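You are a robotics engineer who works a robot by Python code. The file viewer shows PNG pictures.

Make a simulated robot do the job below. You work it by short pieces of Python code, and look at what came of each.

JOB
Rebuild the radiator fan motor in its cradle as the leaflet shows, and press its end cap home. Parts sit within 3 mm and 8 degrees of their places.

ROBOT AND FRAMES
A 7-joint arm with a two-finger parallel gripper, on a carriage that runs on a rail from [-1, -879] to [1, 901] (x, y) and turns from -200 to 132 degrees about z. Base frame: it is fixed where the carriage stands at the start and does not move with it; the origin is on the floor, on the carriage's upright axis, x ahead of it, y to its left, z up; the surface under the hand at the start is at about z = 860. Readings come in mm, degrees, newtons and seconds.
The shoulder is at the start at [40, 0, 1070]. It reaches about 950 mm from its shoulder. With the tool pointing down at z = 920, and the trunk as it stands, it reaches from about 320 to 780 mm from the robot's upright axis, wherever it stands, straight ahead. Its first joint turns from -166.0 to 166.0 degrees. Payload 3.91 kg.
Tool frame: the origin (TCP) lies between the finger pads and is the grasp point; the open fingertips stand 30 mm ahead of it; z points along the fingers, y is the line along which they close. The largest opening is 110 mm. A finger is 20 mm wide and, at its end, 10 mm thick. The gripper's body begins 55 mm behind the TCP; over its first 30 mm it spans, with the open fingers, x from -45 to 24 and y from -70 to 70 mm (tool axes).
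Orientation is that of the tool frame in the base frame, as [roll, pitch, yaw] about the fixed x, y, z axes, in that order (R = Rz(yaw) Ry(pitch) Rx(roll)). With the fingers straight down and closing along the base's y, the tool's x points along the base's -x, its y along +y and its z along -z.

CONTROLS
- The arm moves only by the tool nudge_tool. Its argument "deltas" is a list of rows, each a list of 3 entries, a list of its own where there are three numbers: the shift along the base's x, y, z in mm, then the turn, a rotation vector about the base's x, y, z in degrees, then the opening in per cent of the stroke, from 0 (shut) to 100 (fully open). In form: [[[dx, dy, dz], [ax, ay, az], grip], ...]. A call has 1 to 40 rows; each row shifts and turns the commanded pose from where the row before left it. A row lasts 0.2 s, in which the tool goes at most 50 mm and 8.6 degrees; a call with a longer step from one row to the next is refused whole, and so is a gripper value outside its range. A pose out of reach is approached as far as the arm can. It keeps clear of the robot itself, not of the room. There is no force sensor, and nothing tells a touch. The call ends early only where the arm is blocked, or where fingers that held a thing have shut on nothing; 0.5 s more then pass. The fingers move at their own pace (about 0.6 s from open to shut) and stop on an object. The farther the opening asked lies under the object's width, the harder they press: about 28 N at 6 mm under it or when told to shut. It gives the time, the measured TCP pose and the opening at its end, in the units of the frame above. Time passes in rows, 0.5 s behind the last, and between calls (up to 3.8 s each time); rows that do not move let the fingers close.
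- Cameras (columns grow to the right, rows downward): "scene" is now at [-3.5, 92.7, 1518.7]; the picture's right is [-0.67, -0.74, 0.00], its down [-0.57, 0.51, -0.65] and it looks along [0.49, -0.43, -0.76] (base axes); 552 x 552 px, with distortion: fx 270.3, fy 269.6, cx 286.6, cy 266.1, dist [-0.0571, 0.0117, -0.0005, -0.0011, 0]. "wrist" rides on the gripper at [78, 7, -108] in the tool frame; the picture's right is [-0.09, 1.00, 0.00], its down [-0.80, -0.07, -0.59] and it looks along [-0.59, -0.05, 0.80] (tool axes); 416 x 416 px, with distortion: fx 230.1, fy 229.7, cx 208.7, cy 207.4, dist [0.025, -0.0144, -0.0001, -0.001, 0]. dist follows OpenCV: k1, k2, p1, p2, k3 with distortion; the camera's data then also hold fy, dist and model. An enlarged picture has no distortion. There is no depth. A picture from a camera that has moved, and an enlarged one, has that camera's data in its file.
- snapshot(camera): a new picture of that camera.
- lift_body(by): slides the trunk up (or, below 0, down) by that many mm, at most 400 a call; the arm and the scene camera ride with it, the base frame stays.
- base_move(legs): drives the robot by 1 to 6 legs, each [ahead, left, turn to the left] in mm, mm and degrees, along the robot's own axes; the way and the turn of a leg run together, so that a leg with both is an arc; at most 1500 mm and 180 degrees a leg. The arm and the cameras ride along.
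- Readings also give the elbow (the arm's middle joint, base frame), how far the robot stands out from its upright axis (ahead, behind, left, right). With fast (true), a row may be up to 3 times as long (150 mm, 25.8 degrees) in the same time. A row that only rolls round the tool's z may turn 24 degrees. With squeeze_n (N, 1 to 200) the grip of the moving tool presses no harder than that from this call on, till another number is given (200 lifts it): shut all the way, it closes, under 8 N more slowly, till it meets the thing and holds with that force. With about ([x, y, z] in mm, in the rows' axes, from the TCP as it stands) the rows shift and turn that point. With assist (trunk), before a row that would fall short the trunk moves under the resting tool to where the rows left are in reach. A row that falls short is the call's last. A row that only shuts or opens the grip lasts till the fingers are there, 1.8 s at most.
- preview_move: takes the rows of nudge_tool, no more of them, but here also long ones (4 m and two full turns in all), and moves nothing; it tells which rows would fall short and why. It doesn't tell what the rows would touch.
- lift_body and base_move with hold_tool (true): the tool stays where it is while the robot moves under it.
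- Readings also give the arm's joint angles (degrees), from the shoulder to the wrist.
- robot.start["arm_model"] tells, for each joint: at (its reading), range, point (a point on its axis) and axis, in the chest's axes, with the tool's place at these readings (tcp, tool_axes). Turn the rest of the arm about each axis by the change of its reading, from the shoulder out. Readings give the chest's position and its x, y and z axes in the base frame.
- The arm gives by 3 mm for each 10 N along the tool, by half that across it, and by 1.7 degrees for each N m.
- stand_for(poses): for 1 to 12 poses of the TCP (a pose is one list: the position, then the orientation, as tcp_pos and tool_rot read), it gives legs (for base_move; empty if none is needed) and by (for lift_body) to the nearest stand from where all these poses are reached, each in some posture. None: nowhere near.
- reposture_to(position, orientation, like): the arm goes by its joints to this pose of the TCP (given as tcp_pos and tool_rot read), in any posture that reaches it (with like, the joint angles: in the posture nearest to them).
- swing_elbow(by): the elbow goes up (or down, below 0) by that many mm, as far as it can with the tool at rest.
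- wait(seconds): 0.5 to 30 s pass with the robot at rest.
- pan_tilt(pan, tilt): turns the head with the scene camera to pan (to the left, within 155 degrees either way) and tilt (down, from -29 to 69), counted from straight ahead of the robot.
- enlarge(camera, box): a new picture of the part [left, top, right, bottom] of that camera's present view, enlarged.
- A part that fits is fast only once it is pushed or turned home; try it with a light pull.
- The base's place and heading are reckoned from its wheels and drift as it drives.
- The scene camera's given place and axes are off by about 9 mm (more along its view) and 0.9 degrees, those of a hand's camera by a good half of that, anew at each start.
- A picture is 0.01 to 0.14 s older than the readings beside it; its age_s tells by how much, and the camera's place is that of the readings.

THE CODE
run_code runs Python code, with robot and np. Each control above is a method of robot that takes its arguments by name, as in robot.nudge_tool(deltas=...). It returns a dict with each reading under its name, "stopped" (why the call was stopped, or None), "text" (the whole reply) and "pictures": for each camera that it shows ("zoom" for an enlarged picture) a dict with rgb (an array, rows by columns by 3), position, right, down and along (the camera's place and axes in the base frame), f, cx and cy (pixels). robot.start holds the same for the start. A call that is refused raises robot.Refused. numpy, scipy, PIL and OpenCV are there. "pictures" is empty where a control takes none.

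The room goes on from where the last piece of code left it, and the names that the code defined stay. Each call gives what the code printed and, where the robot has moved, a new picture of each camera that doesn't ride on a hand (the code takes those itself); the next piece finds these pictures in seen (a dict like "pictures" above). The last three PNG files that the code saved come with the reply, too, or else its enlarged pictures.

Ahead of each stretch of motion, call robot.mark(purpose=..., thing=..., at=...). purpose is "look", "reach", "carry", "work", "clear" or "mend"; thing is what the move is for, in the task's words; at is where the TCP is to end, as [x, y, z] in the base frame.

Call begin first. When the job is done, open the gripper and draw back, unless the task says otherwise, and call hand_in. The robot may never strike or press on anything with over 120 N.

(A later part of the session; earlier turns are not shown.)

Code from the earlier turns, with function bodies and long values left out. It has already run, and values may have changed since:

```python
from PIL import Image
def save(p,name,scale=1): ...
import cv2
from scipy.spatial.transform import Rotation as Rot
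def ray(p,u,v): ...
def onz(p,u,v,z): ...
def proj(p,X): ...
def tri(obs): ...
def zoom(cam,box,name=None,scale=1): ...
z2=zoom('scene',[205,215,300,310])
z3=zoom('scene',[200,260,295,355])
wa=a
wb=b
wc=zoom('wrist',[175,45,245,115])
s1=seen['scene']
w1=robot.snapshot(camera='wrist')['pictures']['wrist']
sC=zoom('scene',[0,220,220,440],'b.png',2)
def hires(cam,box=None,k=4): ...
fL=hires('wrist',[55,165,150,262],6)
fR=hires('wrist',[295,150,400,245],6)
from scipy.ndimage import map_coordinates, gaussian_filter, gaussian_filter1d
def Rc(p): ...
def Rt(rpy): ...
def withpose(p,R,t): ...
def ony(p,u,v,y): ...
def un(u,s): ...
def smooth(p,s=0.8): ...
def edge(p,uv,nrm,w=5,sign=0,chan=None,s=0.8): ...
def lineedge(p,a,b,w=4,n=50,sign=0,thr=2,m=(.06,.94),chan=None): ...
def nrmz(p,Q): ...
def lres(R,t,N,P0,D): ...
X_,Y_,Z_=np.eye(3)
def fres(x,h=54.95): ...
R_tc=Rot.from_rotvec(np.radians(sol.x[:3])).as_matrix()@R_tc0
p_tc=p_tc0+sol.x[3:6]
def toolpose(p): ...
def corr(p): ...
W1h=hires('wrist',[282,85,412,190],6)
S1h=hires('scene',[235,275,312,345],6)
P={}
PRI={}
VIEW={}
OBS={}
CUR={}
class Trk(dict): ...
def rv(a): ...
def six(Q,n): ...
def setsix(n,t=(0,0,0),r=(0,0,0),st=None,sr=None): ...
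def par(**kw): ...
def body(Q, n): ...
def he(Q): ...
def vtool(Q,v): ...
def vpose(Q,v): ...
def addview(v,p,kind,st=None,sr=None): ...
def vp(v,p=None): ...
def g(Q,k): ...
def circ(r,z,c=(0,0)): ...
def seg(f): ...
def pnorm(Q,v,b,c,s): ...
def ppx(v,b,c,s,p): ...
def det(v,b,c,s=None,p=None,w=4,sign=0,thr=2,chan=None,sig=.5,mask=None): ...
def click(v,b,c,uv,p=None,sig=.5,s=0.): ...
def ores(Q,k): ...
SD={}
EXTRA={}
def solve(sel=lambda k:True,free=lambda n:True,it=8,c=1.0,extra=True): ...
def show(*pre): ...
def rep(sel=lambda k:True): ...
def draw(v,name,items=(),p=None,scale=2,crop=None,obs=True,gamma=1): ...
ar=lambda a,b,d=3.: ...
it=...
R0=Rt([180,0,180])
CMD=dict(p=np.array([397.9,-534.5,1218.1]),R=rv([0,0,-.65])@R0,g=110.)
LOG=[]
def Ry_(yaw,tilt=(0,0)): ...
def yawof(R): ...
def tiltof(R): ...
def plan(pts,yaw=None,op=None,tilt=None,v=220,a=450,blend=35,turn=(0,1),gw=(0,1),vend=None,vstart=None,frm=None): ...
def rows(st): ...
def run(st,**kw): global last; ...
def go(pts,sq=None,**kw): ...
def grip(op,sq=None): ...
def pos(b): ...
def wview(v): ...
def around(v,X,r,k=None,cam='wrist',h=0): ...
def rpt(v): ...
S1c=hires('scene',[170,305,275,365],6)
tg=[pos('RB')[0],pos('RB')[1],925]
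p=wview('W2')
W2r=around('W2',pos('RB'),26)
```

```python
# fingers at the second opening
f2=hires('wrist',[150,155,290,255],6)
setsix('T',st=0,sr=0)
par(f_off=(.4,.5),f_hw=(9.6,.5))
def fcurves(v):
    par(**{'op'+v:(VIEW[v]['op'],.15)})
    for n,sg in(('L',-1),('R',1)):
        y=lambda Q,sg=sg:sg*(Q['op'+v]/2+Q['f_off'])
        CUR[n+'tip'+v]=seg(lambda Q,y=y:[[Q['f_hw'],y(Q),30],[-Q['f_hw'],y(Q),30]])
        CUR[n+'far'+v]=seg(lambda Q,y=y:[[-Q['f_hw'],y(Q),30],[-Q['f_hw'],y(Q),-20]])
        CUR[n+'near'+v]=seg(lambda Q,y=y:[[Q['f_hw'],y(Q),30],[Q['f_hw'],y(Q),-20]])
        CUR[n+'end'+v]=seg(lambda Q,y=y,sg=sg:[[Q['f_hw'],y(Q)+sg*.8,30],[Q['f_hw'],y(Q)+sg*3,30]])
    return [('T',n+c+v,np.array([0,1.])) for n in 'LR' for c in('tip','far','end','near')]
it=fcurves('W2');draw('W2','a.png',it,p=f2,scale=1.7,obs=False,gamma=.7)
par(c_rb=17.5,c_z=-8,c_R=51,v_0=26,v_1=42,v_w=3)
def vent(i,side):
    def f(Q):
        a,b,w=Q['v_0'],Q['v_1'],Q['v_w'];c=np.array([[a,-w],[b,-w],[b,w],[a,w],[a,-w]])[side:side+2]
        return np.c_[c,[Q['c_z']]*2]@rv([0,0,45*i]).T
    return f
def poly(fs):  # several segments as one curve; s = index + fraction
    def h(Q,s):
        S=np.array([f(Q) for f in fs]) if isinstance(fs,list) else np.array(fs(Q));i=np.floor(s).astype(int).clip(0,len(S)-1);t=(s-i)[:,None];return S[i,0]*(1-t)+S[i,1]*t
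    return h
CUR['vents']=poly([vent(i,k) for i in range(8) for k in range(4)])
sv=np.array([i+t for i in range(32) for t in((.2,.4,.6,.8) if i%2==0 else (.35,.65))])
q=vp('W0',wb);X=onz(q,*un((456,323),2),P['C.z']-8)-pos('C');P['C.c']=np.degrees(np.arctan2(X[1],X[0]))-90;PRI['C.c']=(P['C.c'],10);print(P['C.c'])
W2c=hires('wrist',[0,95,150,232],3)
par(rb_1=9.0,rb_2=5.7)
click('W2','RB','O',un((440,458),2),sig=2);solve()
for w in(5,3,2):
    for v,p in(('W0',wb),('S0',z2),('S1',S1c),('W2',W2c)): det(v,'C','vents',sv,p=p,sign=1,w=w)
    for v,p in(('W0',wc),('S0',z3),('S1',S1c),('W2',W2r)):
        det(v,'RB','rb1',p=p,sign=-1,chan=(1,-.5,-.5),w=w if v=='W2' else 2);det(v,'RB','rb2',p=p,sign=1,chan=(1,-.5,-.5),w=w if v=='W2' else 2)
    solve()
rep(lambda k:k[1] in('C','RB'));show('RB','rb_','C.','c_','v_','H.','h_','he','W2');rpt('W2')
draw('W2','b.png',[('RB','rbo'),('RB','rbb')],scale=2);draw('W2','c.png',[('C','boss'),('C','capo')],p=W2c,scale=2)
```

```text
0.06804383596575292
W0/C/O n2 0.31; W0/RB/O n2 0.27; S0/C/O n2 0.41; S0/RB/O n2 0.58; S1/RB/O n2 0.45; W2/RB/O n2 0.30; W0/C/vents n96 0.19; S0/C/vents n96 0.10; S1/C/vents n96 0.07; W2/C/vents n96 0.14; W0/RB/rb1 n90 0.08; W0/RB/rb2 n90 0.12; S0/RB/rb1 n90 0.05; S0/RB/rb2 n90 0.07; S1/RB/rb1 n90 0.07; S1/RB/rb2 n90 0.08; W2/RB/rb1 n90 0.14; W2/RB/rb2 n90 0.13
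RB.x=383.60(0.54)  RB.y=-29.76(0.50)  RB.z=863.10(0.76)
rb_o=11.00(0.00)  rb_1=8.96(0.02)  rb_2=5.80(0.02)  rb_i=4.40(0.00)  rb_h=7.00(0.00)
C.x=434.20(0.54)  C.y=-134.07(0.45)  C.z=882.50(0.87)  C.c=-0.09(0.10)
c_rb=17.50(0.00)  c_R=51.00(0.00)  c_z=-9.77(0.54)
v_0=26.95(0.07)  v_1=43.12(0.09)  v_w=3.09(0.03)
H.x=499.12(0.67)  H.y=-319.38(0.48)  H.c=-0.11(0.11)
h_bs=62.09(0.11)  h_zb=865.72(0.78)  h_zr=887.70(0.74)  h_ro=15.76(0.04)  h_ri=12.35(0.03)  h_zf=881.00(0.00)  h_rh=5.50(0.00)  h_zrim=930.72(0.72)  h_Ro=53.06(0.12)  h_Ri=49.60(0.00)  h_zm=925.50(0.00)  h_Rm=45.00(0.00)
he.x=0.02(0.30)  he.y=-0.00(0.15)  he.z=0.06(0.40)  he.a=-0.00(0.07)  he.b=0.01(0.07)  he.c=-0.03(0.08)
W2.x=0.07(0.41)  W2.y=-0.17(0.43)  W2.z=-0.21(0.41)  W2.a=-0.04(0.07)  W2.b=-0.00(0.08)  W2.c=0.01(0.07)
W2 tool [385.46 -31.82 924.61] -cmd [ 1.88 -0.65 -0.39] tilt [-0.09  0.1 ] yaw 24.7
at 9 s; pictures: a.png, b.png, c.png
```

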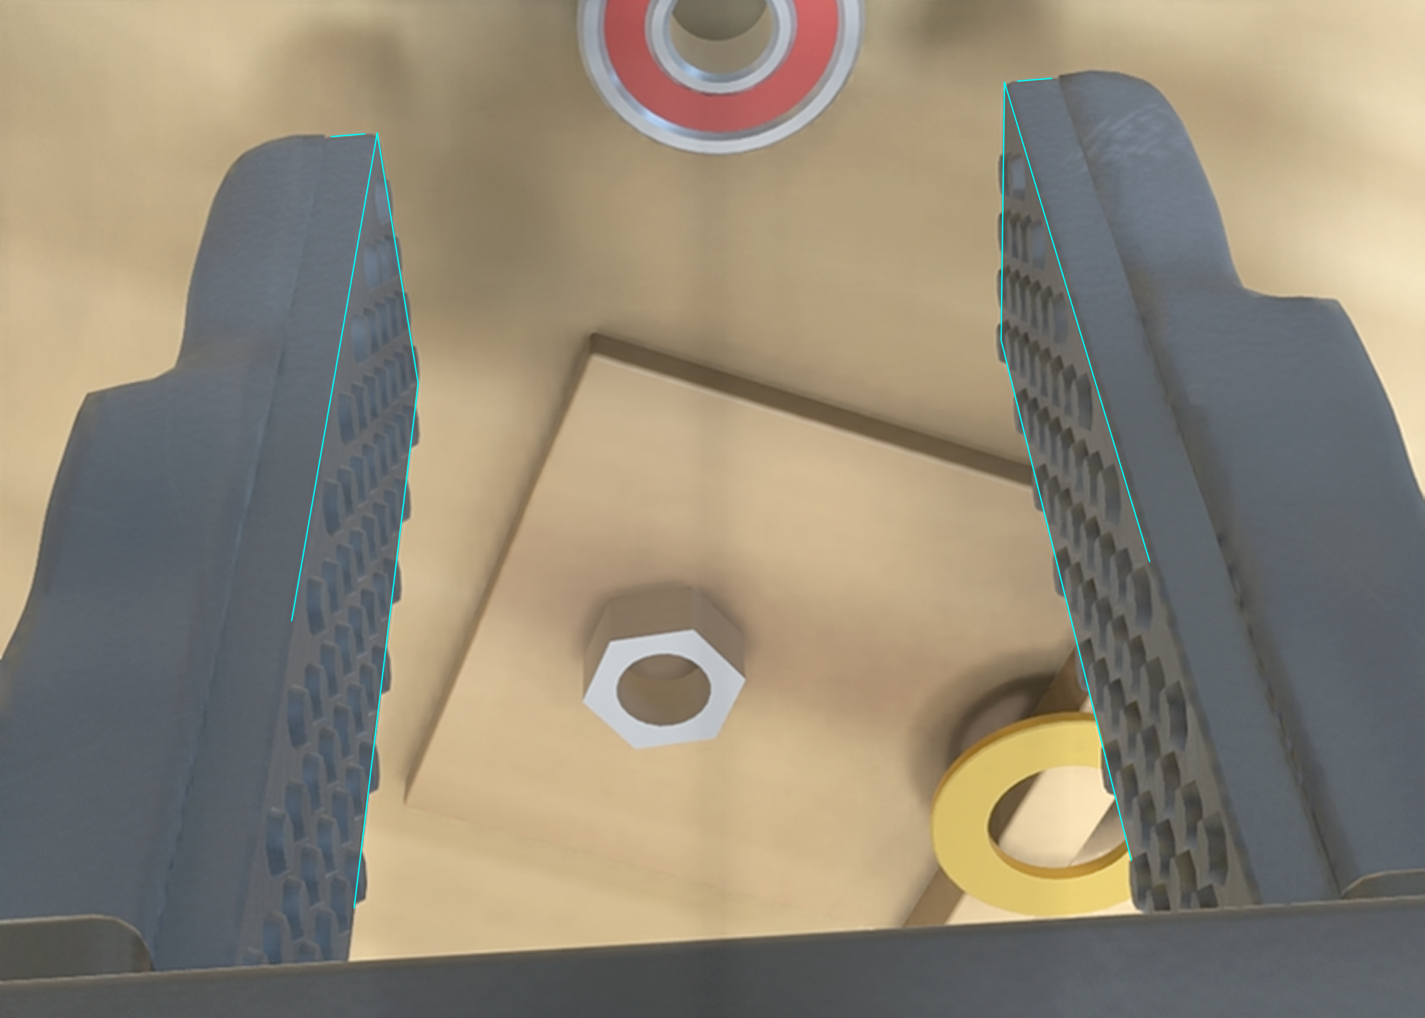

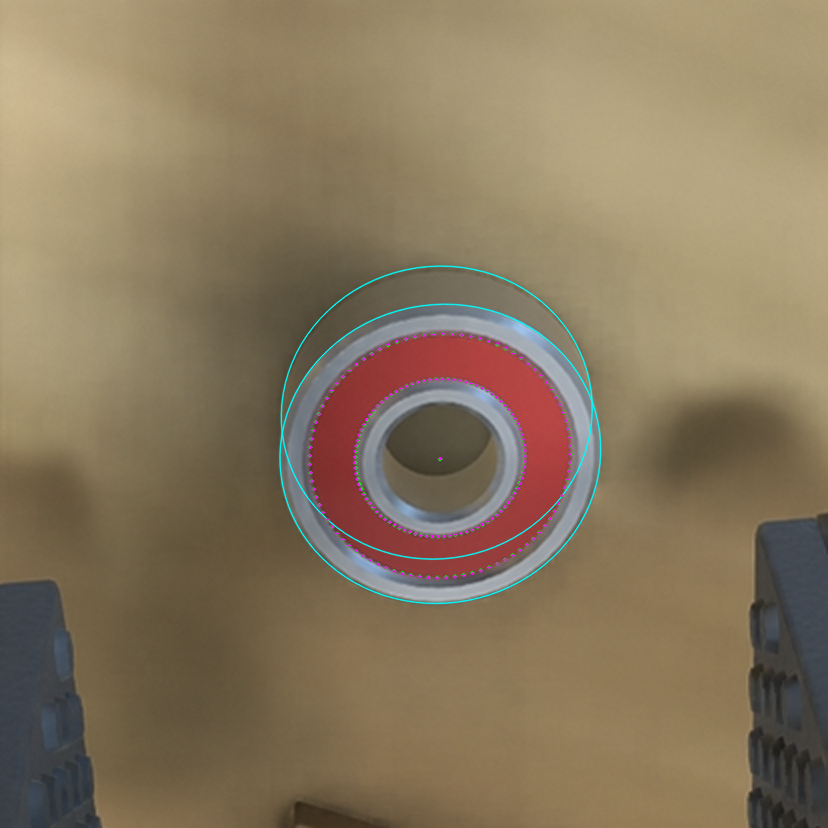

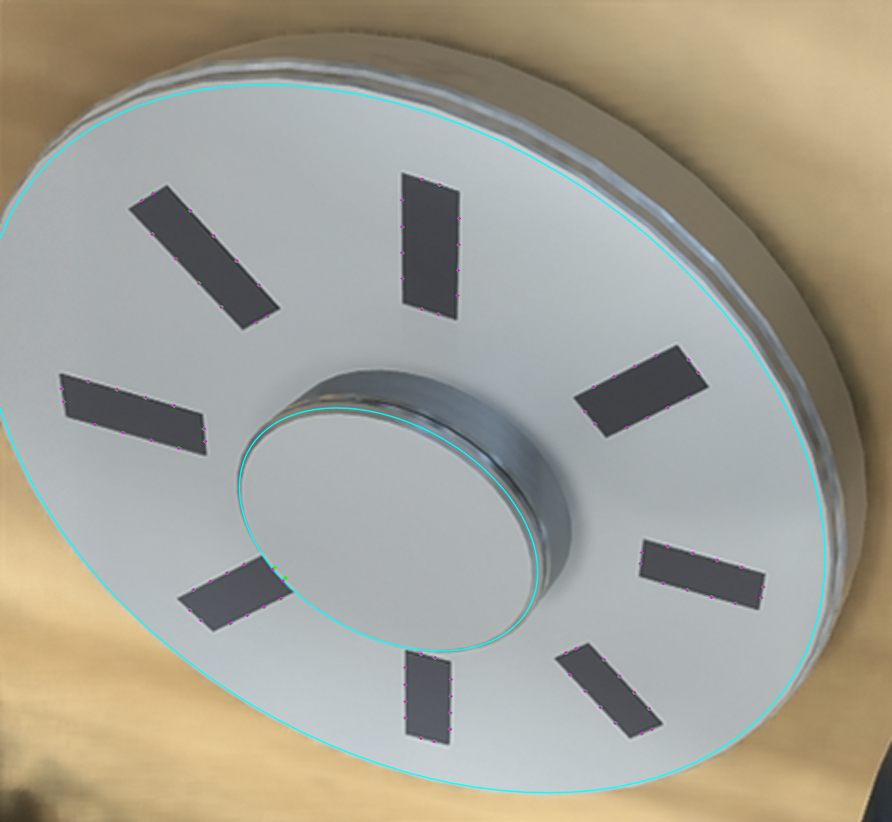

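```python
def ortho(q,O,U,V,ur,vr,res=.05):
    u=np.arange(ur[0],ur[1],res);v=np.arange(vr[0],vr[1],res);uu,vv=np.meshgrid(u,v)
    X=np.array(O,float)+uu[...,None]*np.array(U)+vv[...,None]*np.array(V)-q['position']
    z=X@q['along'];a=(X@q['right'])/z*q['f']+q['cx'];b=(X@q['down'])/z*q['f']+q['cy']
    return cv2.remap(q['rgb'],a.astype(np.float32),b.astype(np.float32),cv2.INTER_CUBIC)
tp=lambda p:withpose(p,*he(P))
def fface(p,op,sg,x=10): return ortho(tp(p),[x,sg*op/2,0],[0,sg,0],Z_,(-3,14),(-5,34))
ims=[fface(fL,109.9,-1),fface(f2,39.2,-1),fface(fR,109.9,1),fface(f2,39.2,1)]
out=[]
for im in ims:
    m=np.median(im[100:600,80:200]);im2=np.clip((im.astype(float)/m-1)*330+128,0,255).astype(np.uint8)
    for y in range(0,780,20): im2[y:y+3,60]=(255,0,0)
    im2[700,::4]=(255,0,0);out.append(im2)
    pr=gaussian_filter1d(im[560:660].mean((0,2)),2);i=pr[110:170].argmin()+110;print('groove',i*.05-3)
Image.fromarray(np.hstack(out)).save('a.png')
```

```text
groove 3.2
groove 3.3500000000000005
groove 3.3000000000000007
groove 3.75
at 9 s; pictures: a.png
```

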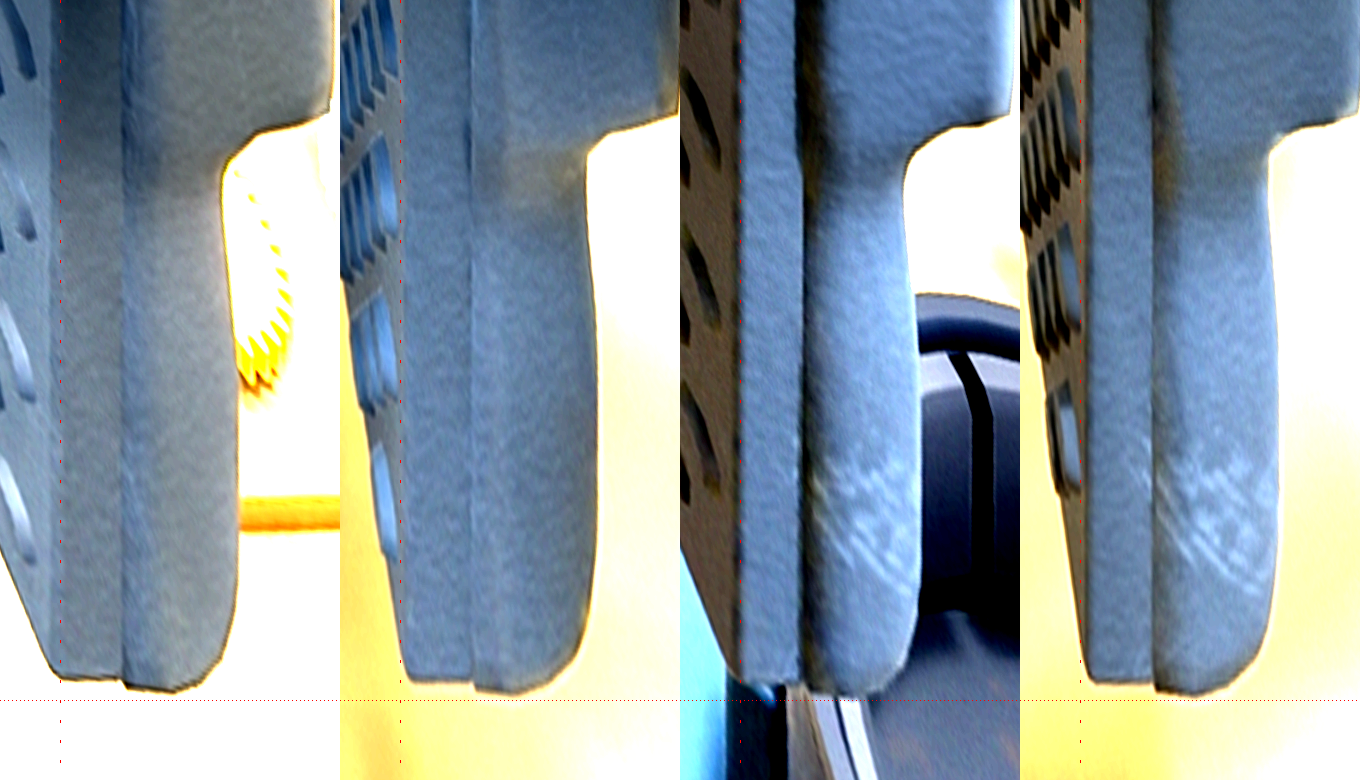

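```python
p_tc=np.array([77.6,1.11,-107.3]);setsix('he',st=(.2,.1,.3),sr=.1)
det('W2','RB','rbo',ar(-50,100),w=3,chan=(-.5,0,1),sign=-1)
solve();show('RB','rb_','H.','h_','v_','he');rpt('W2')
def rel(v,target): return CMD['p']+np.array(target,float)-vtool(P,v)[1]
def intool(v,b):
    R,t=vtool(P,v); return R.T@(pos(b)-t)
tg=rel('W2',pos('RB')+[0,0,30-4.2]);print(tg)
robot.mark(purpose='reach',thing='red bearing',at=tg.tolist())
go([[tg[0],tg[1],tg[2]+15],tg],v=70,a=200,blend=10)
p=wview('W3');W3r=around('W3',pos('RB'),26);VIEW['W3']['pic']=W3r
W3c=hires('wrist',[0,110,150,262],3)
click_=None
for w in(14,6,3,2):
    det('W3','RB','rb1',sign=-1,chan=(1,-.5,-.5),w=w);det('W3','RB','rb2',sign=1,chan=(1,-.5,-.5),w=w)
    det('W3','C','vents',sv,p=W3c,sign=1,w=min(w,6))
    solve(sel=lambda k:k[0]=='W3',free=lambda n:n.startswith('W3'))
solve();show('RB','rb_');rpt('W2');rpt('W3');print(intool('W3','RB'));rep(lambda k:k[0]=='W3')
draw('W3','a.png',[('RB','rbo'),('RB','rbb')],scale=2);draw('W3','b.png',p=W3c)
```

```text
RB.x=383.12(0.49)  RB.y=-29.94(0.48)  RB.z=864.30(0.72)
rb_o=10.80(0.03)  rb_1=8.96(0.02)  rb_2=5.80(0.02)  rb_i=4.40(0.00)  rb_h=7.00(0.00)
H.x=498.60(0.62)  H.y=-319.50(0.47)  H.c=-0.12(0.11)
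h_bs=62.08(0.11)  h_zb=866.91(0.74)  h_zr=888.88(0.70)  h_ro=15.75(0.04)  h_ri=12.35(0.03)  h_zf=881.00(0.00)  h_rh=5.50(0.00)  h_zrim=931.89(0.68)  h_Ro=53.05(0.12)  h_Ri=49.60(0.00)  h_zm=925.50(0.00)  h_Rm=45.00(0.00)
v_0=26.94(0.07)  v_1=43.10(0.09)  v_w=3.09(0.03)
he.x=0.01(0.20)  he.y=-0.00(0.10)  he.z=0.05(0.30)  he.a=0.00(0.07)  he.b=0.03(0.07)  he.c=-0.03(0.08)
W2 tool [385.45 -31.79 924.6 ] -cmd [ 1.87 -0.62 -0.4 ] tilt [-0.1   0.11] yaw 24.7
[381.25 -29.32 890.5 ]
t=9.9 rows=5 stop=None cmd=[381.25 -29.32 890.5 ] read=[381.8, -30.2, 890.8] d=[ 0.55 -0.88  0.3 ] yaw 25.00/25.20 tilt=[-0.13  0.05] op=39.2 q=[-44.3, 45.9, 15.6, 88.1, -15.0, 48.2, 39.6]
cam-tool [ 1.58 -1.15 -1.85] [-0.07  0.09] 25.11
RB.x=383.36(0.40)  RB.y=-30.05(0.36)  RB.z=864.19(0.58)
rb_o=10.80(0.03)  rb_1=8.95(0.02)  rb_2=5.80(0.02)  rb_i=4.40(0.00)  rb_h=7.00(0.00)
W2 tool [385.67 -31.9  924.5 ] -cmd [ 2.09 -0.73 -0.5 ] tilt [-0.1  0.1] yaw 24.7
W3 tool [382.04 -30.2  889.85] -cmd [ 0.8  -0.88 -0.65] tilt [-0.1   0.08] yaw 25.15
[-1.32 -0.39 25.67]
W3/RB/rb1 n90 0.13; W3/RB/rb2 n90 0.19; W3/C/vents n68 0.18
at 10 s; pictures: scene, a.png, b.png
```

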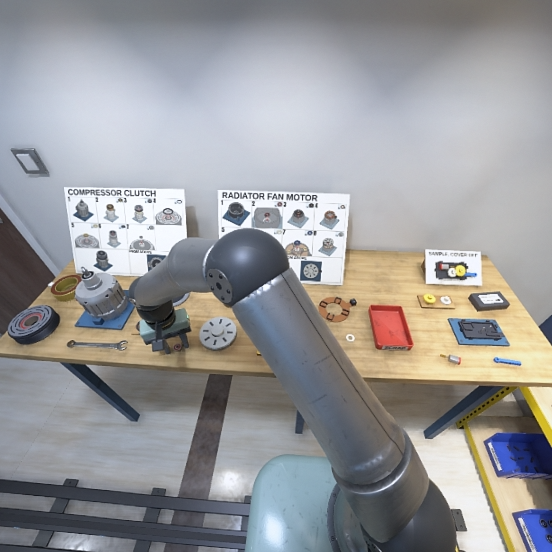

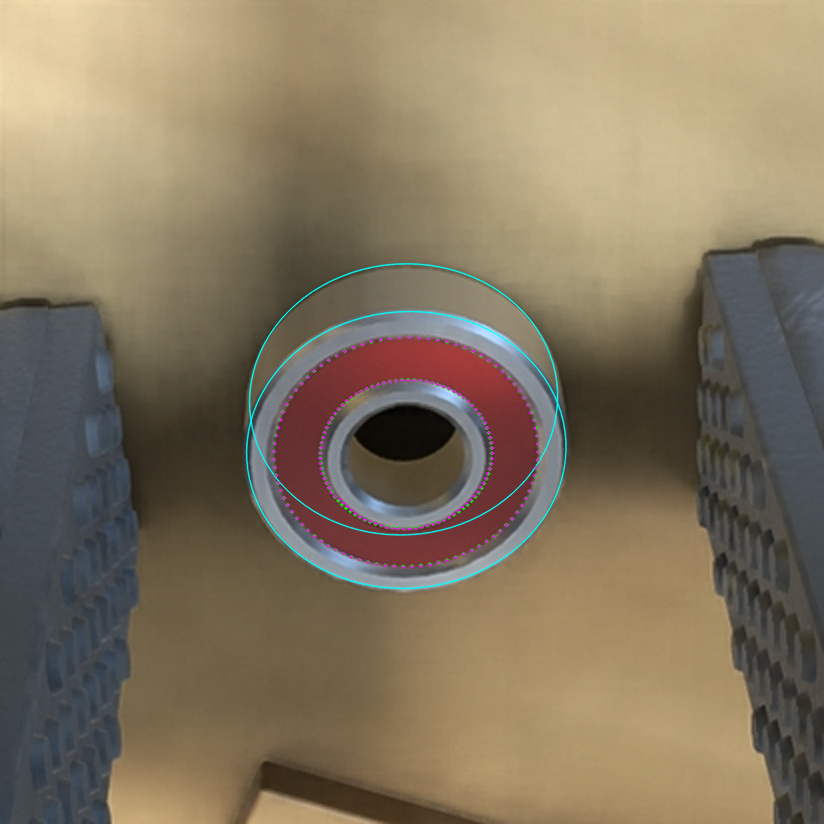

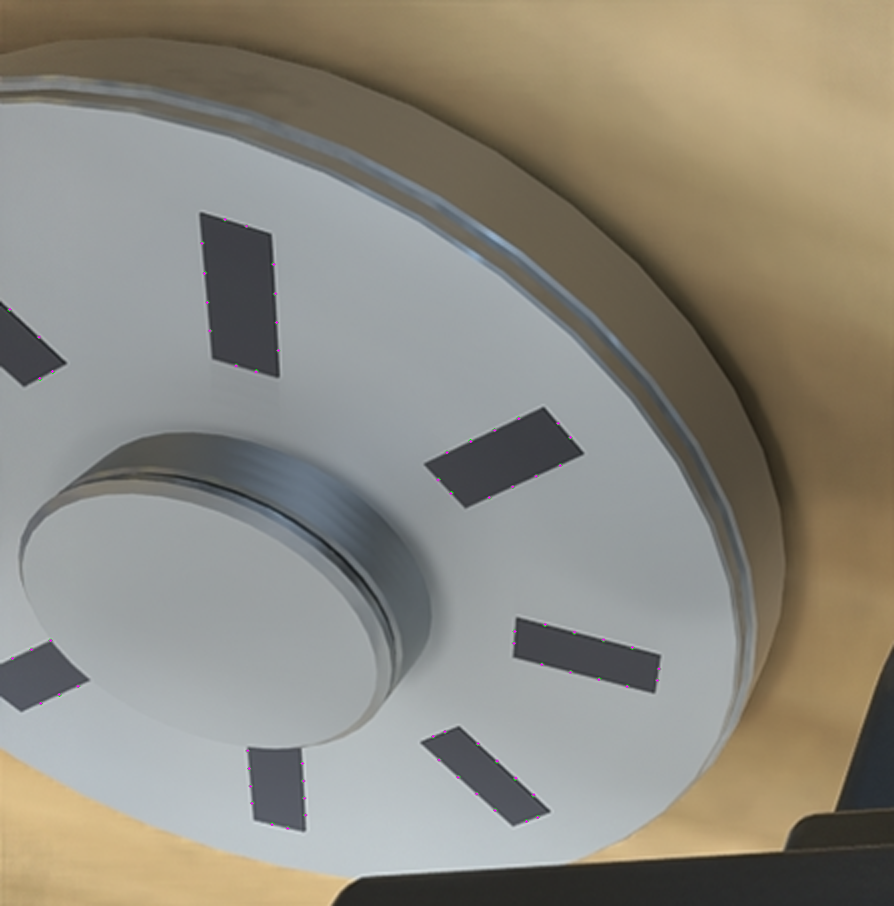

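```python
grip(0,sq=15)
p=wview('W4');W4r=around('W4',pos('RB'),26);VIEW['W4']['pic']=W4r
def hold(tn,v,b,st=1.,sr=(2,2,0)):
    """body tn in the tool frame, started from body b as seen in view v"""
    R,t=vtool(P,v);Rb,tb=body(P,b);M=R0@R.T@Rb
    yaw=np.degrees(np.arctan2(M[1,0],M[0,0]));tl=Rot.from_matrix(M@rv([0,0,-yaw])).as_rotvec(degrees=True)
    setsix(tn,R.T@(tb-t),(tl[0],tl[1],yaw),st=st,sr=sr)
def body(Q,n):
    R=rv([Q[n+'.a'],Q[n+'.b'],0])@rv([0,0,Q[n+'.c']])
    return (R0.T@R if n.startswith('T') and len(n)>1 else R),np.array([Q[n+'.x'],Q[n+'.y'],Q[n+'.z']])
def detRB(v,b,p=None,ws=(8,4,2)):
    for w in ws:
        det(v,b,'rb1',p=p,sign=-1,chan=(1,-.5,-.5),w=w);det(v,b,'rb2',p=p,sign=1,chan=(1,-.5,-.5),w=w)
        solve(sel=lambda k:k[:2]==(v,b),free=lambda n:n.startswith(b+'.'),extra=False)
hold('TRB','W3','RB');show('TRB');detRB('W4','TRB');show('TRB');rep(lambda k:k[0]=='W4')
draw('W4','a.png',[('TRB','rbo'),('TRB','rbb')]+fcurves('W4'),scale=2)
```

```text
t=11.1 rows=1 stop=None cmd=[381.25 -29.32 890.5 ] read=[381.8, -30.2, 890.9] d=[ 0.55 -0.88  0.4 ] yaw 25.00/25.20 tilt=[-0.13  0.05] op=21.2 q=[-44.3, 45.9, 15.6, 88.1, -15.0, 48.2, 39.6]
cam-tool [ 1.51 -1.13 -1.83] [-0.06  0.08] 25.11
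TRB.x=-1.32(0.00)  TRB.y=-0.39(0.00)  TRB.z=25.67(0.00)  TRB.a=0.06(0.00)  TRB.b=-0.12(0.00)
TRB.x=-1.47(0.18)  TRB.y=-0.02(0.02)  TRB.z=25.77(0.30)  TRB.a=-0.04(0.41)  TRB.b=-0.59(0.38)
W4/TRB/rb1 n90 0.14; W4/TRB/rb2 n90 0.19
at 11 s; pictures: scene, a.png
```

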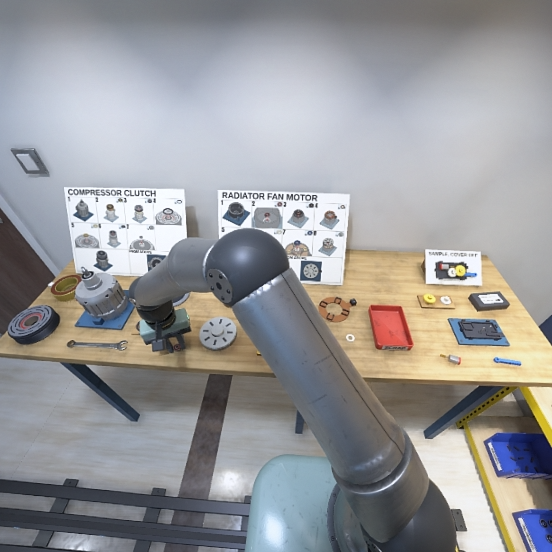

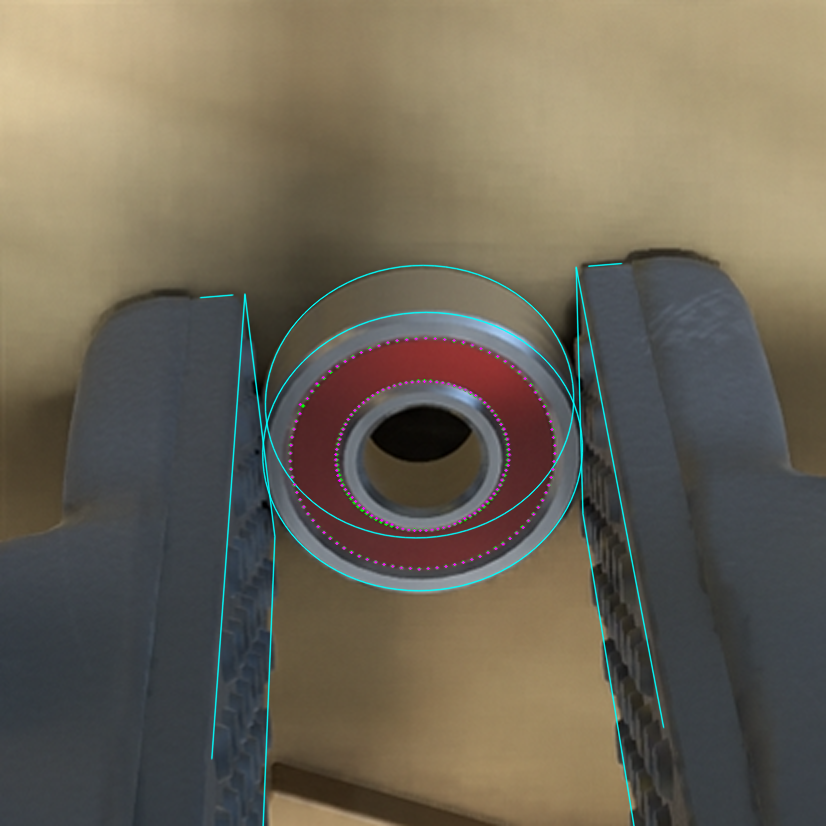

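```python
def tcpfor(tn,X,R=None): return np.array(X,float)-(CMD['R'] if R is None else R)@pos(tn)
Hc=lambda z:np.array([P['H.x'],P['H.y'],z])
tg=tcpfor('TRB',Hc(P['h_zr']+30))-[.6,-.6,0]
robot.mark(purpose='carry',thing='red bearing',at=[tg[0],tg[1],919.5])
c=CMD['p']
go([[c[0],c[1],985],[440,-230,1005],[tg[0],tg[1],1005],tg],blend=[60,60,28],vend=(25,70))
p=wview('W5');save(p,'a.png',2)
W5=hires('wrist',[30,20,400,262],4);VIEW['W5']['pic']=W5
par(h_zm=P['h_zrim']-5,h_zf=P['h_zr']-6)
draw('W5','b.png',[('H',c) for c in('ringo','ringi','hole','rimo','rimi','magi')]+[('TRB','rb1')],scale=1,gamma=.7)
```

```text
t=12.8 rows=14 stop=stopped in row 7: the held thing left the tool; the commanded pose is now the measured one cmd=[ 496.82 -319.63  944.62] read=[418.9, -154.6, 999.4] d=[-77.92 165.03  54.78] yaw 25.00/25.30 tilt=[ 0.09 -0.18] op=0.1 q=[-30.1, 27.8, 17.2, 100.5, -10.1, 53.1, 25.5]
cam-tool [-78.01 166.8   54.09] [ 0.01 -0.07] 25.17
at 13 s; pictures: scene, a.png, b.png
```

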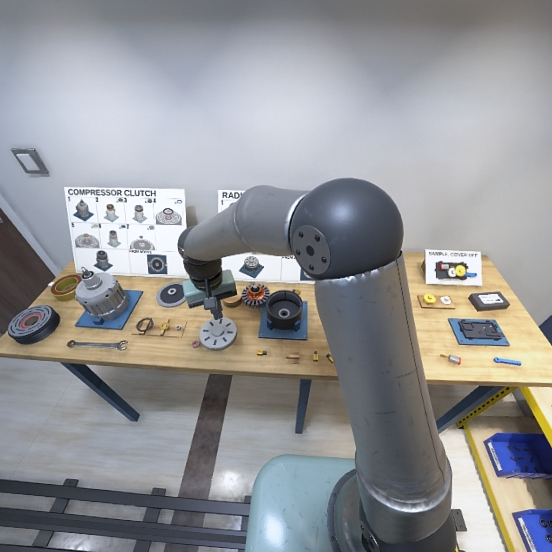

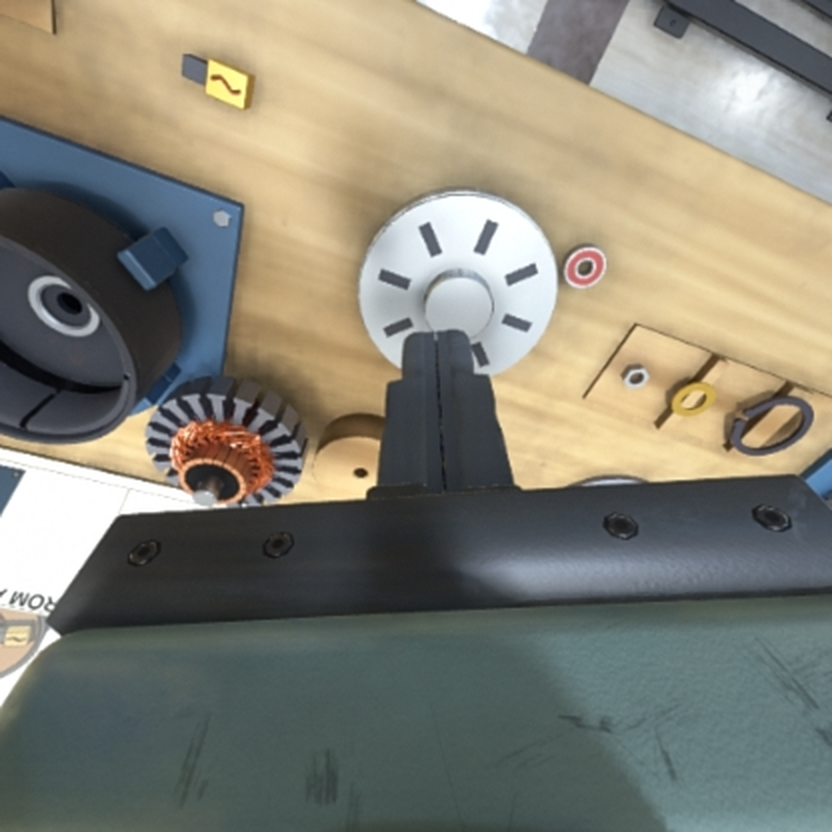

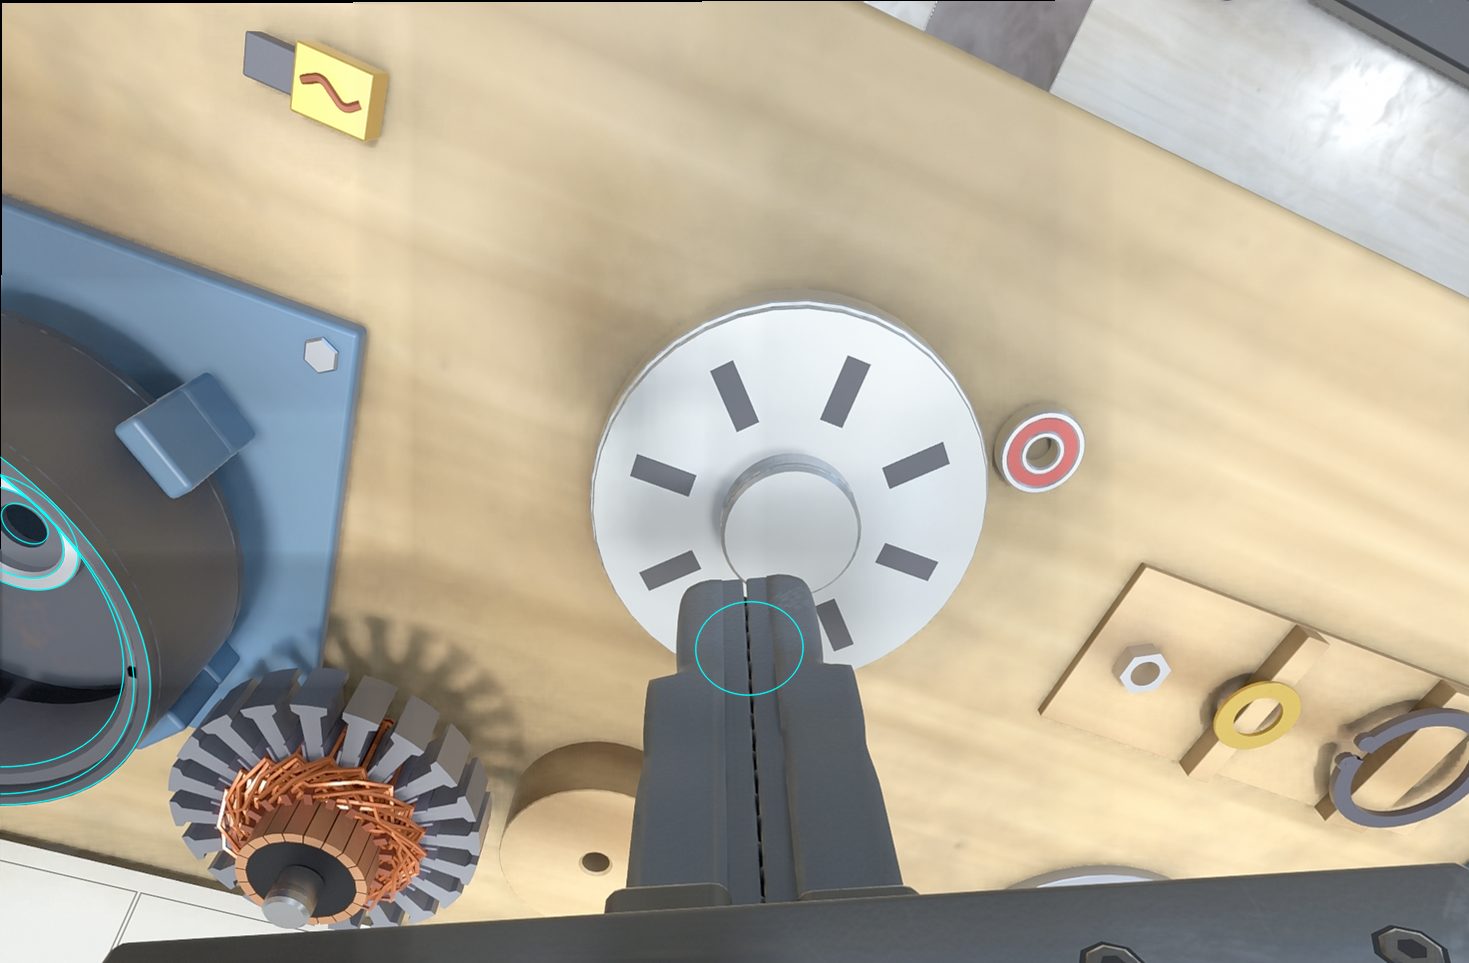

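```python
def fitview(v,bodies=()):
    solve(sel=lambda k:k[0]==v,free=lambda n:n.split('.')[0] in (v,)+tuple(bodies),extra=False)
W5=hires('wrist',[0,20,330,262],4);VIEW['W5']['pic']=W5
X=onz(vp('W5',VIEW['W5']['raw']),*un((585,267),2),P['RB.z']);print(X)
setsix('RB2',X,st=(3,3,3),sr=0)
EXTRA['rbz']=lambda Q:np.array([(Q['RB2.z']-Q['RB.z'])/.05])
S1d=hires('scene',[170,305,260,365],6)
for w in(8,4,2):
    det('W5','C','vents',sv[(sv>=8)|(sv<0)],sign=1,w=w);det('W5','H','ringo',sign=-1,w=w,thr=8);det('W5','A','comi',sign=1,w=w,chan=(1,0,-1),thr=8)
    fitview('W5')
detRB('W5','RB2');detRB('S1','RB2',S1d,ws=(2,))
solve();rep(lambda k:k[0]=='W5' or k[1]=='RB2');show('RB','C.','H.','h_','A.','he','W5')
o=OBS[('S1','C','vents')];det('S1','C','vents',sv,p=S1d,sign=1,w=3);rep(lambda k:k==('S1','C','vents'));OBS[('S1','C','vents')]=o
R,t=vtool(P,'W5');print(t,tiltof(R),yawof(R))
d=pos('RB2')-pos('C');print(np.hypot(*d[:2]),np.degrees(np.arctan2(d[1],d[0])))
print(last['text'])
draw('W5','a.png',[('RB2','rbo')],scale=1)
```

```text
[396.2  -75.88 864.19]
W5/C/vents n72 0.14; W5/H/ringo n75 0.10; W5/A/comi n77 0.11; W5/RB2/rb1 n90 0.08; W5/RB2/rb2 n90 0.06; S1/RB2/rb1 n90 0.09; S1/RB2/rb2 n90 0.08
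RB.x=383.04(0.34)  RB.y=-29.93(0.32)  RB.z=864.78(0.49)  RB2.x=397.00(0.34)  RB2.y=-76.66(0.30)  RB2.z=864.79(0.49)
C.x=433.73(0.35)  C.y=-134.17(0.28)  C.z=883.90(0.71)  C.c=-0.10(0.08)
H.x=498.58(0.50)  H.y=-319.47(0.36)  H.c=-0.14(0.11)
h_bs=62.07(0.10)  h_zb=867.17(0.56)  h_zr=889.16(0.52)  h_ro=15.73(0.03)  h_ri=12.35(0.03)  h_zf=882.85(0.00)  h_rh=5.50(0.00)  h_zrim=932.14(0.51)  h_Ro=53.06(0.11)  h_Ri=49.60(0.00)  h_zm=926.85(0.00)  h_Rm=45.00(0.00)
A.x=551.74(0.52)  A.y=-229.44(0.35)  A.z=941.71(0.54)
he.x=0.02(0.19)  he.y=-0.00(0.10)  he.z=0.07(0.29)  he.a=0.02(0.06)  he.b=0.00(0.06)  he.c=-0.01(0.07)
W5.x=0.39(0.28)  W5.y=-0.46(0.27)  W5.z=-0.74(0.26)  W5.a=-0.02(0.06)  W5.b=-0.08(0.07)  W5.c=-0.01(0.05)
S1/C/vents n96 0.52
[ 419.24 -154.18  998.31] [ 0.03 -0.2 ] 25.229796849684053
68.2410074170705 122.570831938376
t: 12.8
tcp_pos: [418.9, -154.6, 999.4]
tool_rot: [-180.0, 0.2, -154.7]
opening: 0.1
joint angles: [-30.1, 27.8, 17.2, 100.5, -10.1, 53.1, 25.5]
elbow: [216.5, -391.5, 1390.0]
joints allow a turn about the tool's z of: [200.0, -240.0]
trunk travel left (down, up): [-515.0, 75.0]
robot x, y, heading: [-2.7, -506.2, -0.5]
stands out: [472.0, 209.0, 1615.0, 587.0]
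chest position: [0.8, -502.3, 1071.2]
chest axes: [[0.9999, -0.0115, 0.0001], [0.0115, 0.9999, -0.0004], [-0.0001, 0.0004, 1.0]]
head pan, tilt: [3.0, 43.9]
stopped in row 7: the held thing left the tool; the commanded pose is now the measured one
at 13 s; pictures: a.png
```

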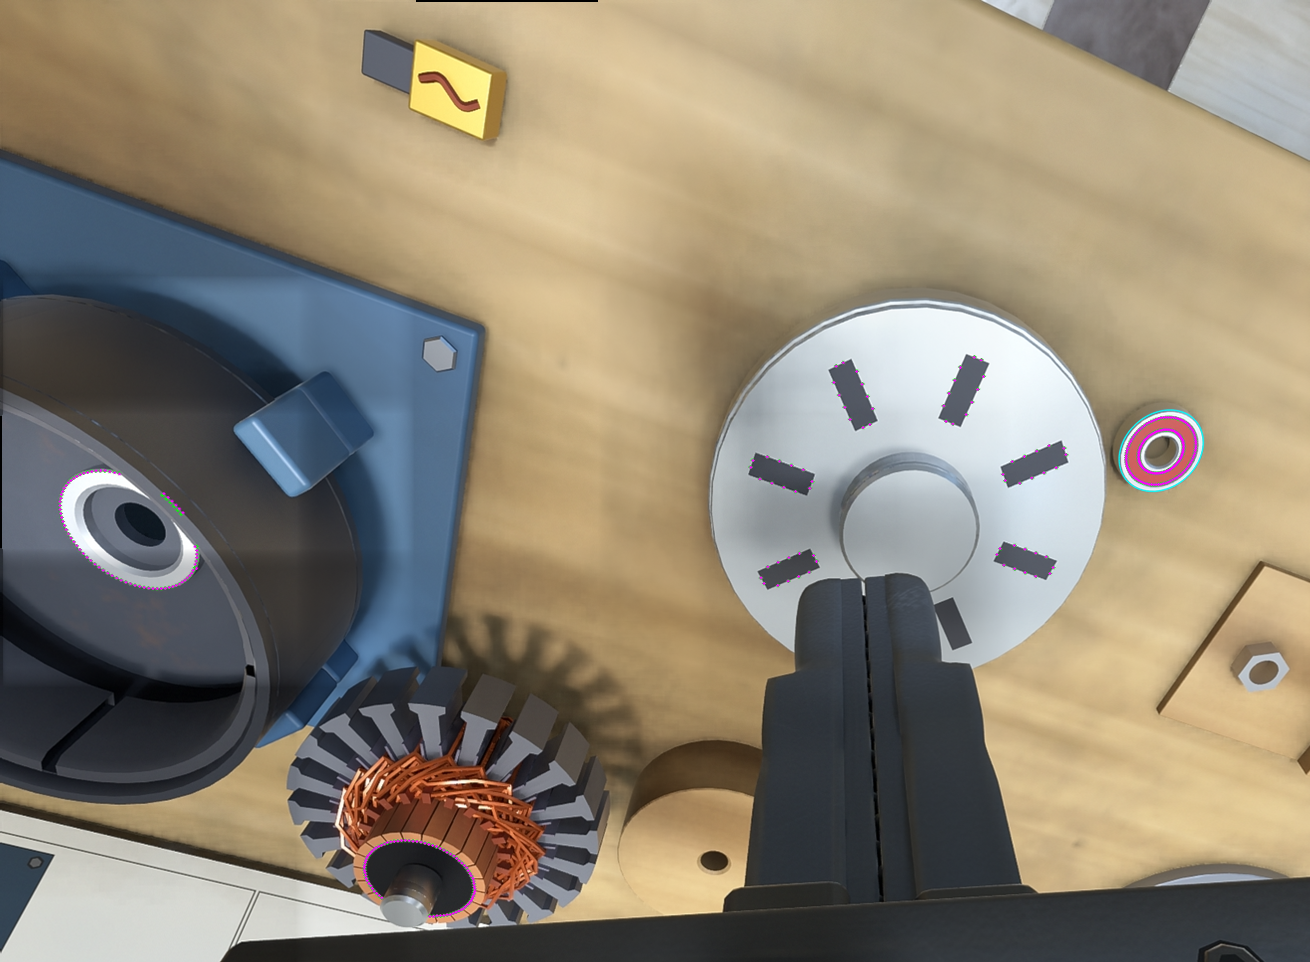

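```python
R,t=vtool(P,'W5')
CMD.update(p=np.array([418.6,-154.,999.]),yaw=25.25,tilt=np.array([.05,-.18]));CMD['R']=Ry_(CMD['yaw'],CMD['tilt']);VIEW['W5']['cmd']=dict(CMD)
b=pos('RB2')
robot.mark(purpose='mend',thing='red bearing',at=[b[0],b[1],889.3])
go([[b[0]-.5,b[1]+.5,965],[b[0]-.5,b[1]+.5,915]],yaw=-56,tilt=(0,0),op=32,blend=35,turn=(0,.85),gw=(0,.6))
p=wview('W6');W6=hires('wrist',[110,125,340,258],4);VIEW['W6']['pic']=W6
def rbv(v,b,ws=(14,6,3,2),cap=None):
    for w in ws:
        det(v,b,'rb1',sign=-1,chan=(1,-.5,-.5),w=w);det(v,b,'rb2',sign=1,chan=(1,-.5,-.5),w=w)
        if cap is not None: det(v,'C','vents',cap,sign=1,w=min(w,6),thr=15)
        fitview(v)
rbv('W6','RB2',cap=sv);solve();rpt('W6');print(intool('W6','RB2'));rep(lambda k:k[0]=='W6');show('RB2')
draw('W6','a.png',[('RB2','rbo')],scale=1.5)
```

```text
t=15.8 rows=13 stop=None cmd=[396.5  -76.16 915.  ] read=[396.3, -78.6, 915.4] d=[-0.2  -2.44  0.4 ] yaw -56.00/-56.00 tilt=[-0.14  0.03] op=32.1 q=[-52.0, 39.1, -1.9, 94.7, 1.5, 46.3, 104.9]
cam-tool [ 1.49 -1.96 -1.51] [-0.02 -0.09] -55.99
W6 tool [397.29 -78.31 914.12] -cmd [ 0.79 -2.16 -0.88] tilt [-0.07 -0.02] yaw -56.03
[ 1.63  0.74 49.5 ]
W6/RB2/rb1 n90 0.10; W6/RB2/rb2 n90 0.09; W6/C/vents n26 0.17
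RB2.x=397.00(0.28)  RB2.y=-76.61(0.24)  RB2.z=864.62(0.45)
at 16 s; pictures: scene, a.png
```

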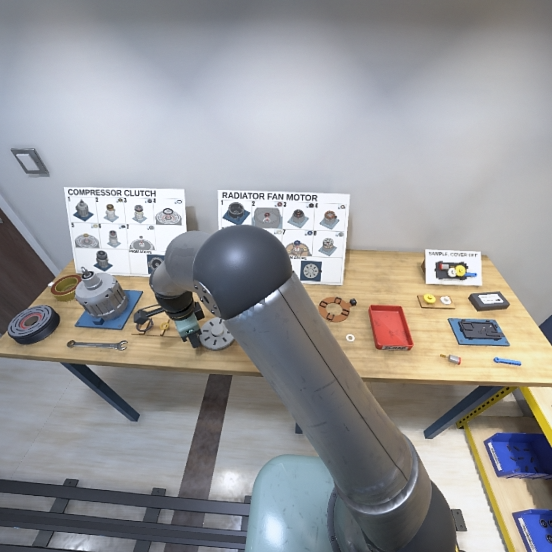

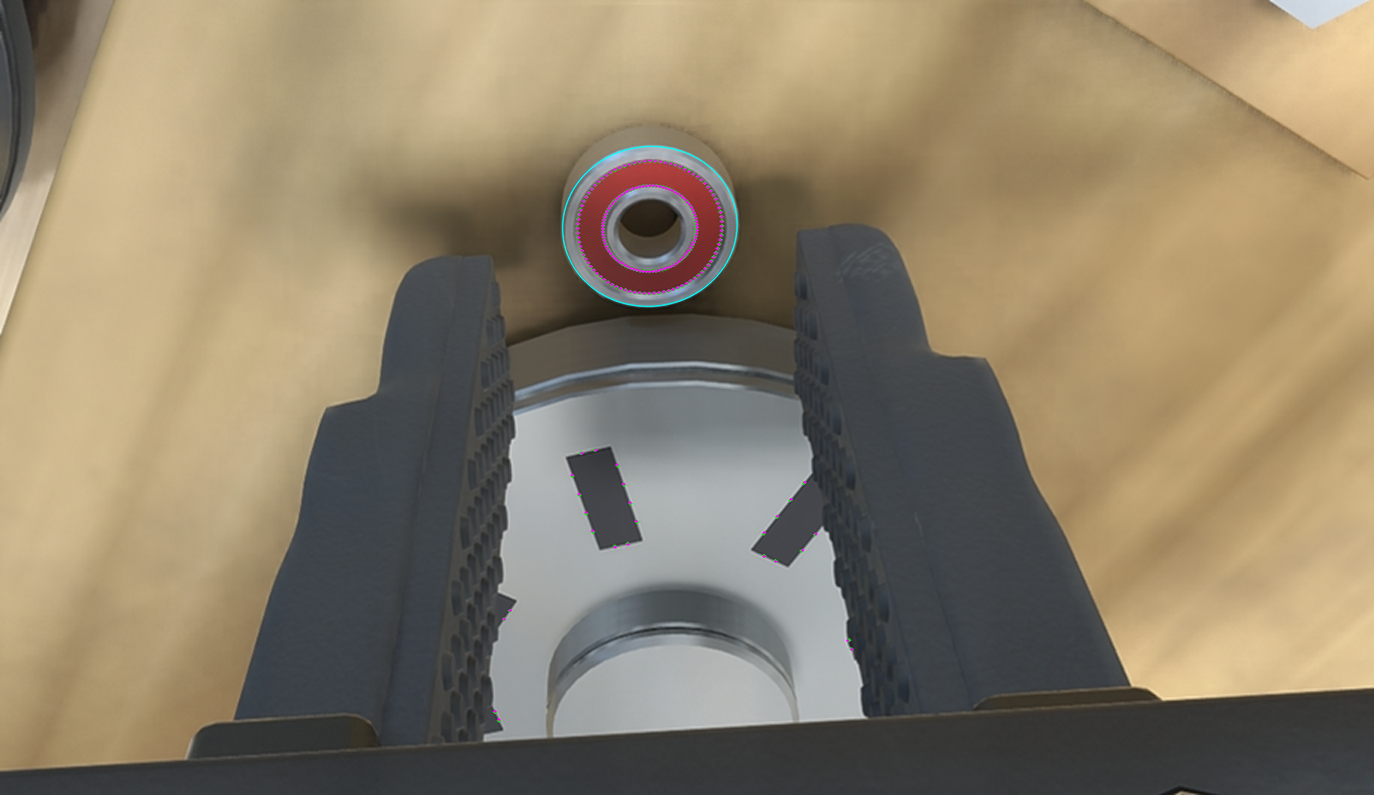

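```python
tg=rel('W6',pos('RB2')+[0,0,24.5]);print(tg)
go([[tg[0],tg[1],tg[2]+15],tg],v=70,a=200,blend=8)
p=wview('W7');VIEW['W7']['pic']=hires('wrist',[150,140,290,258],4)
rbv('W7','RB2',cap=sv);rpt('W7');print(intool('W7','RB2'))
grip(0,sq=20)
def hview(v,box=(185,148,254,217),k=6):
    wview(v);VIEW[v]['pic']=hires('wrist',box,k)
hview('W8');hold('TRB8','W7','RB2');detRB('W8','TRB8');show('TRB8')
go([CMD['p']+[0,0,8]],v=40)
hview('W9');hold('TRB9','W7','RB2');detRB('W9','TRB9');show('TRB9')
print(ppx('W8','TRB8','O',[0],VIEW['W8']['pic']),ppx('W9','TRB9','O',[0],VIEW['W9']['pic']))
draw('W8','a.png');draw('W9','b.png')
```

```text
[396.21 -74.45 890.  ]
t=16.9 rows=4 stop=None cmd=[396.21 -74.45 890.  ] read=[395.9, -75.3, 889.6] d=[-0.31 -0.85 -0.4 ] yaw -56.00/-56.00 tilt=[-0.14  0.03] op=32.1 q=[-52.2, 41.7, -1.8, 94.6, 1.7, 43.9, 104.9]
cam-tool [-0.26 -0.45 -1.21] [-0.13  0.11] -55.96
W7 tool [397.17 -75.2  889.34] -cmd [ 0.96 -0.75 -0.66] tilt [-0.1   0.07] yaw -55.96
[-1.04 -0.88 24.73]
t=18.4 rows=1 stop=None cmd=[396.21 -74.45 890.  ] read=[395.8, -75.4, 889.5] d=[-0.41 -0.95 -0.5 ] yaw -56.00/-56.00 tilt=[-0.14  0.03] op=21.3 q=[-52.2, 41.7, -1.8, 94.6, 1.7, 43.9, 104.9]
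cam-tool [-0.28 -0.55 -1.22] [-0.13  0.12] -55.96
TRB8.x=-1.36(0.16)  TRB8.y=-0.02(0.01)  TRB8.z=24.96(0.27)  TRB8.a=0.15(0.35)  TRB8.b=-0.28(0.33)
t=19.2 rows=2 stop=None cmd=[396.21 -74.45 898.  ] read=[396.7, -73.4, 898.8] d=[0.49 1.05 0.8 ] yaw -56.00/-56.00 tilt=[-0.14  0.03] op=21.2 q=[-52.3, 41.1, -1.9, 94.2, 1.7, 44.8, 105.0]
cam-tool [ 1.12  1.7  -0.64] [0.02 0.03] -55.85
TRB9.x=-1.44(0.16)  TRB9.y=-0.01(0.01)  TRB9.z=25.07(0.27)  TRB9.a=0.12(0.35)  TRB9.b=-0.37(0.33)
[[202.28 214.58]] [[202.35 214.68]]
at 19 s; pictures: scene, a.png, b.png
```

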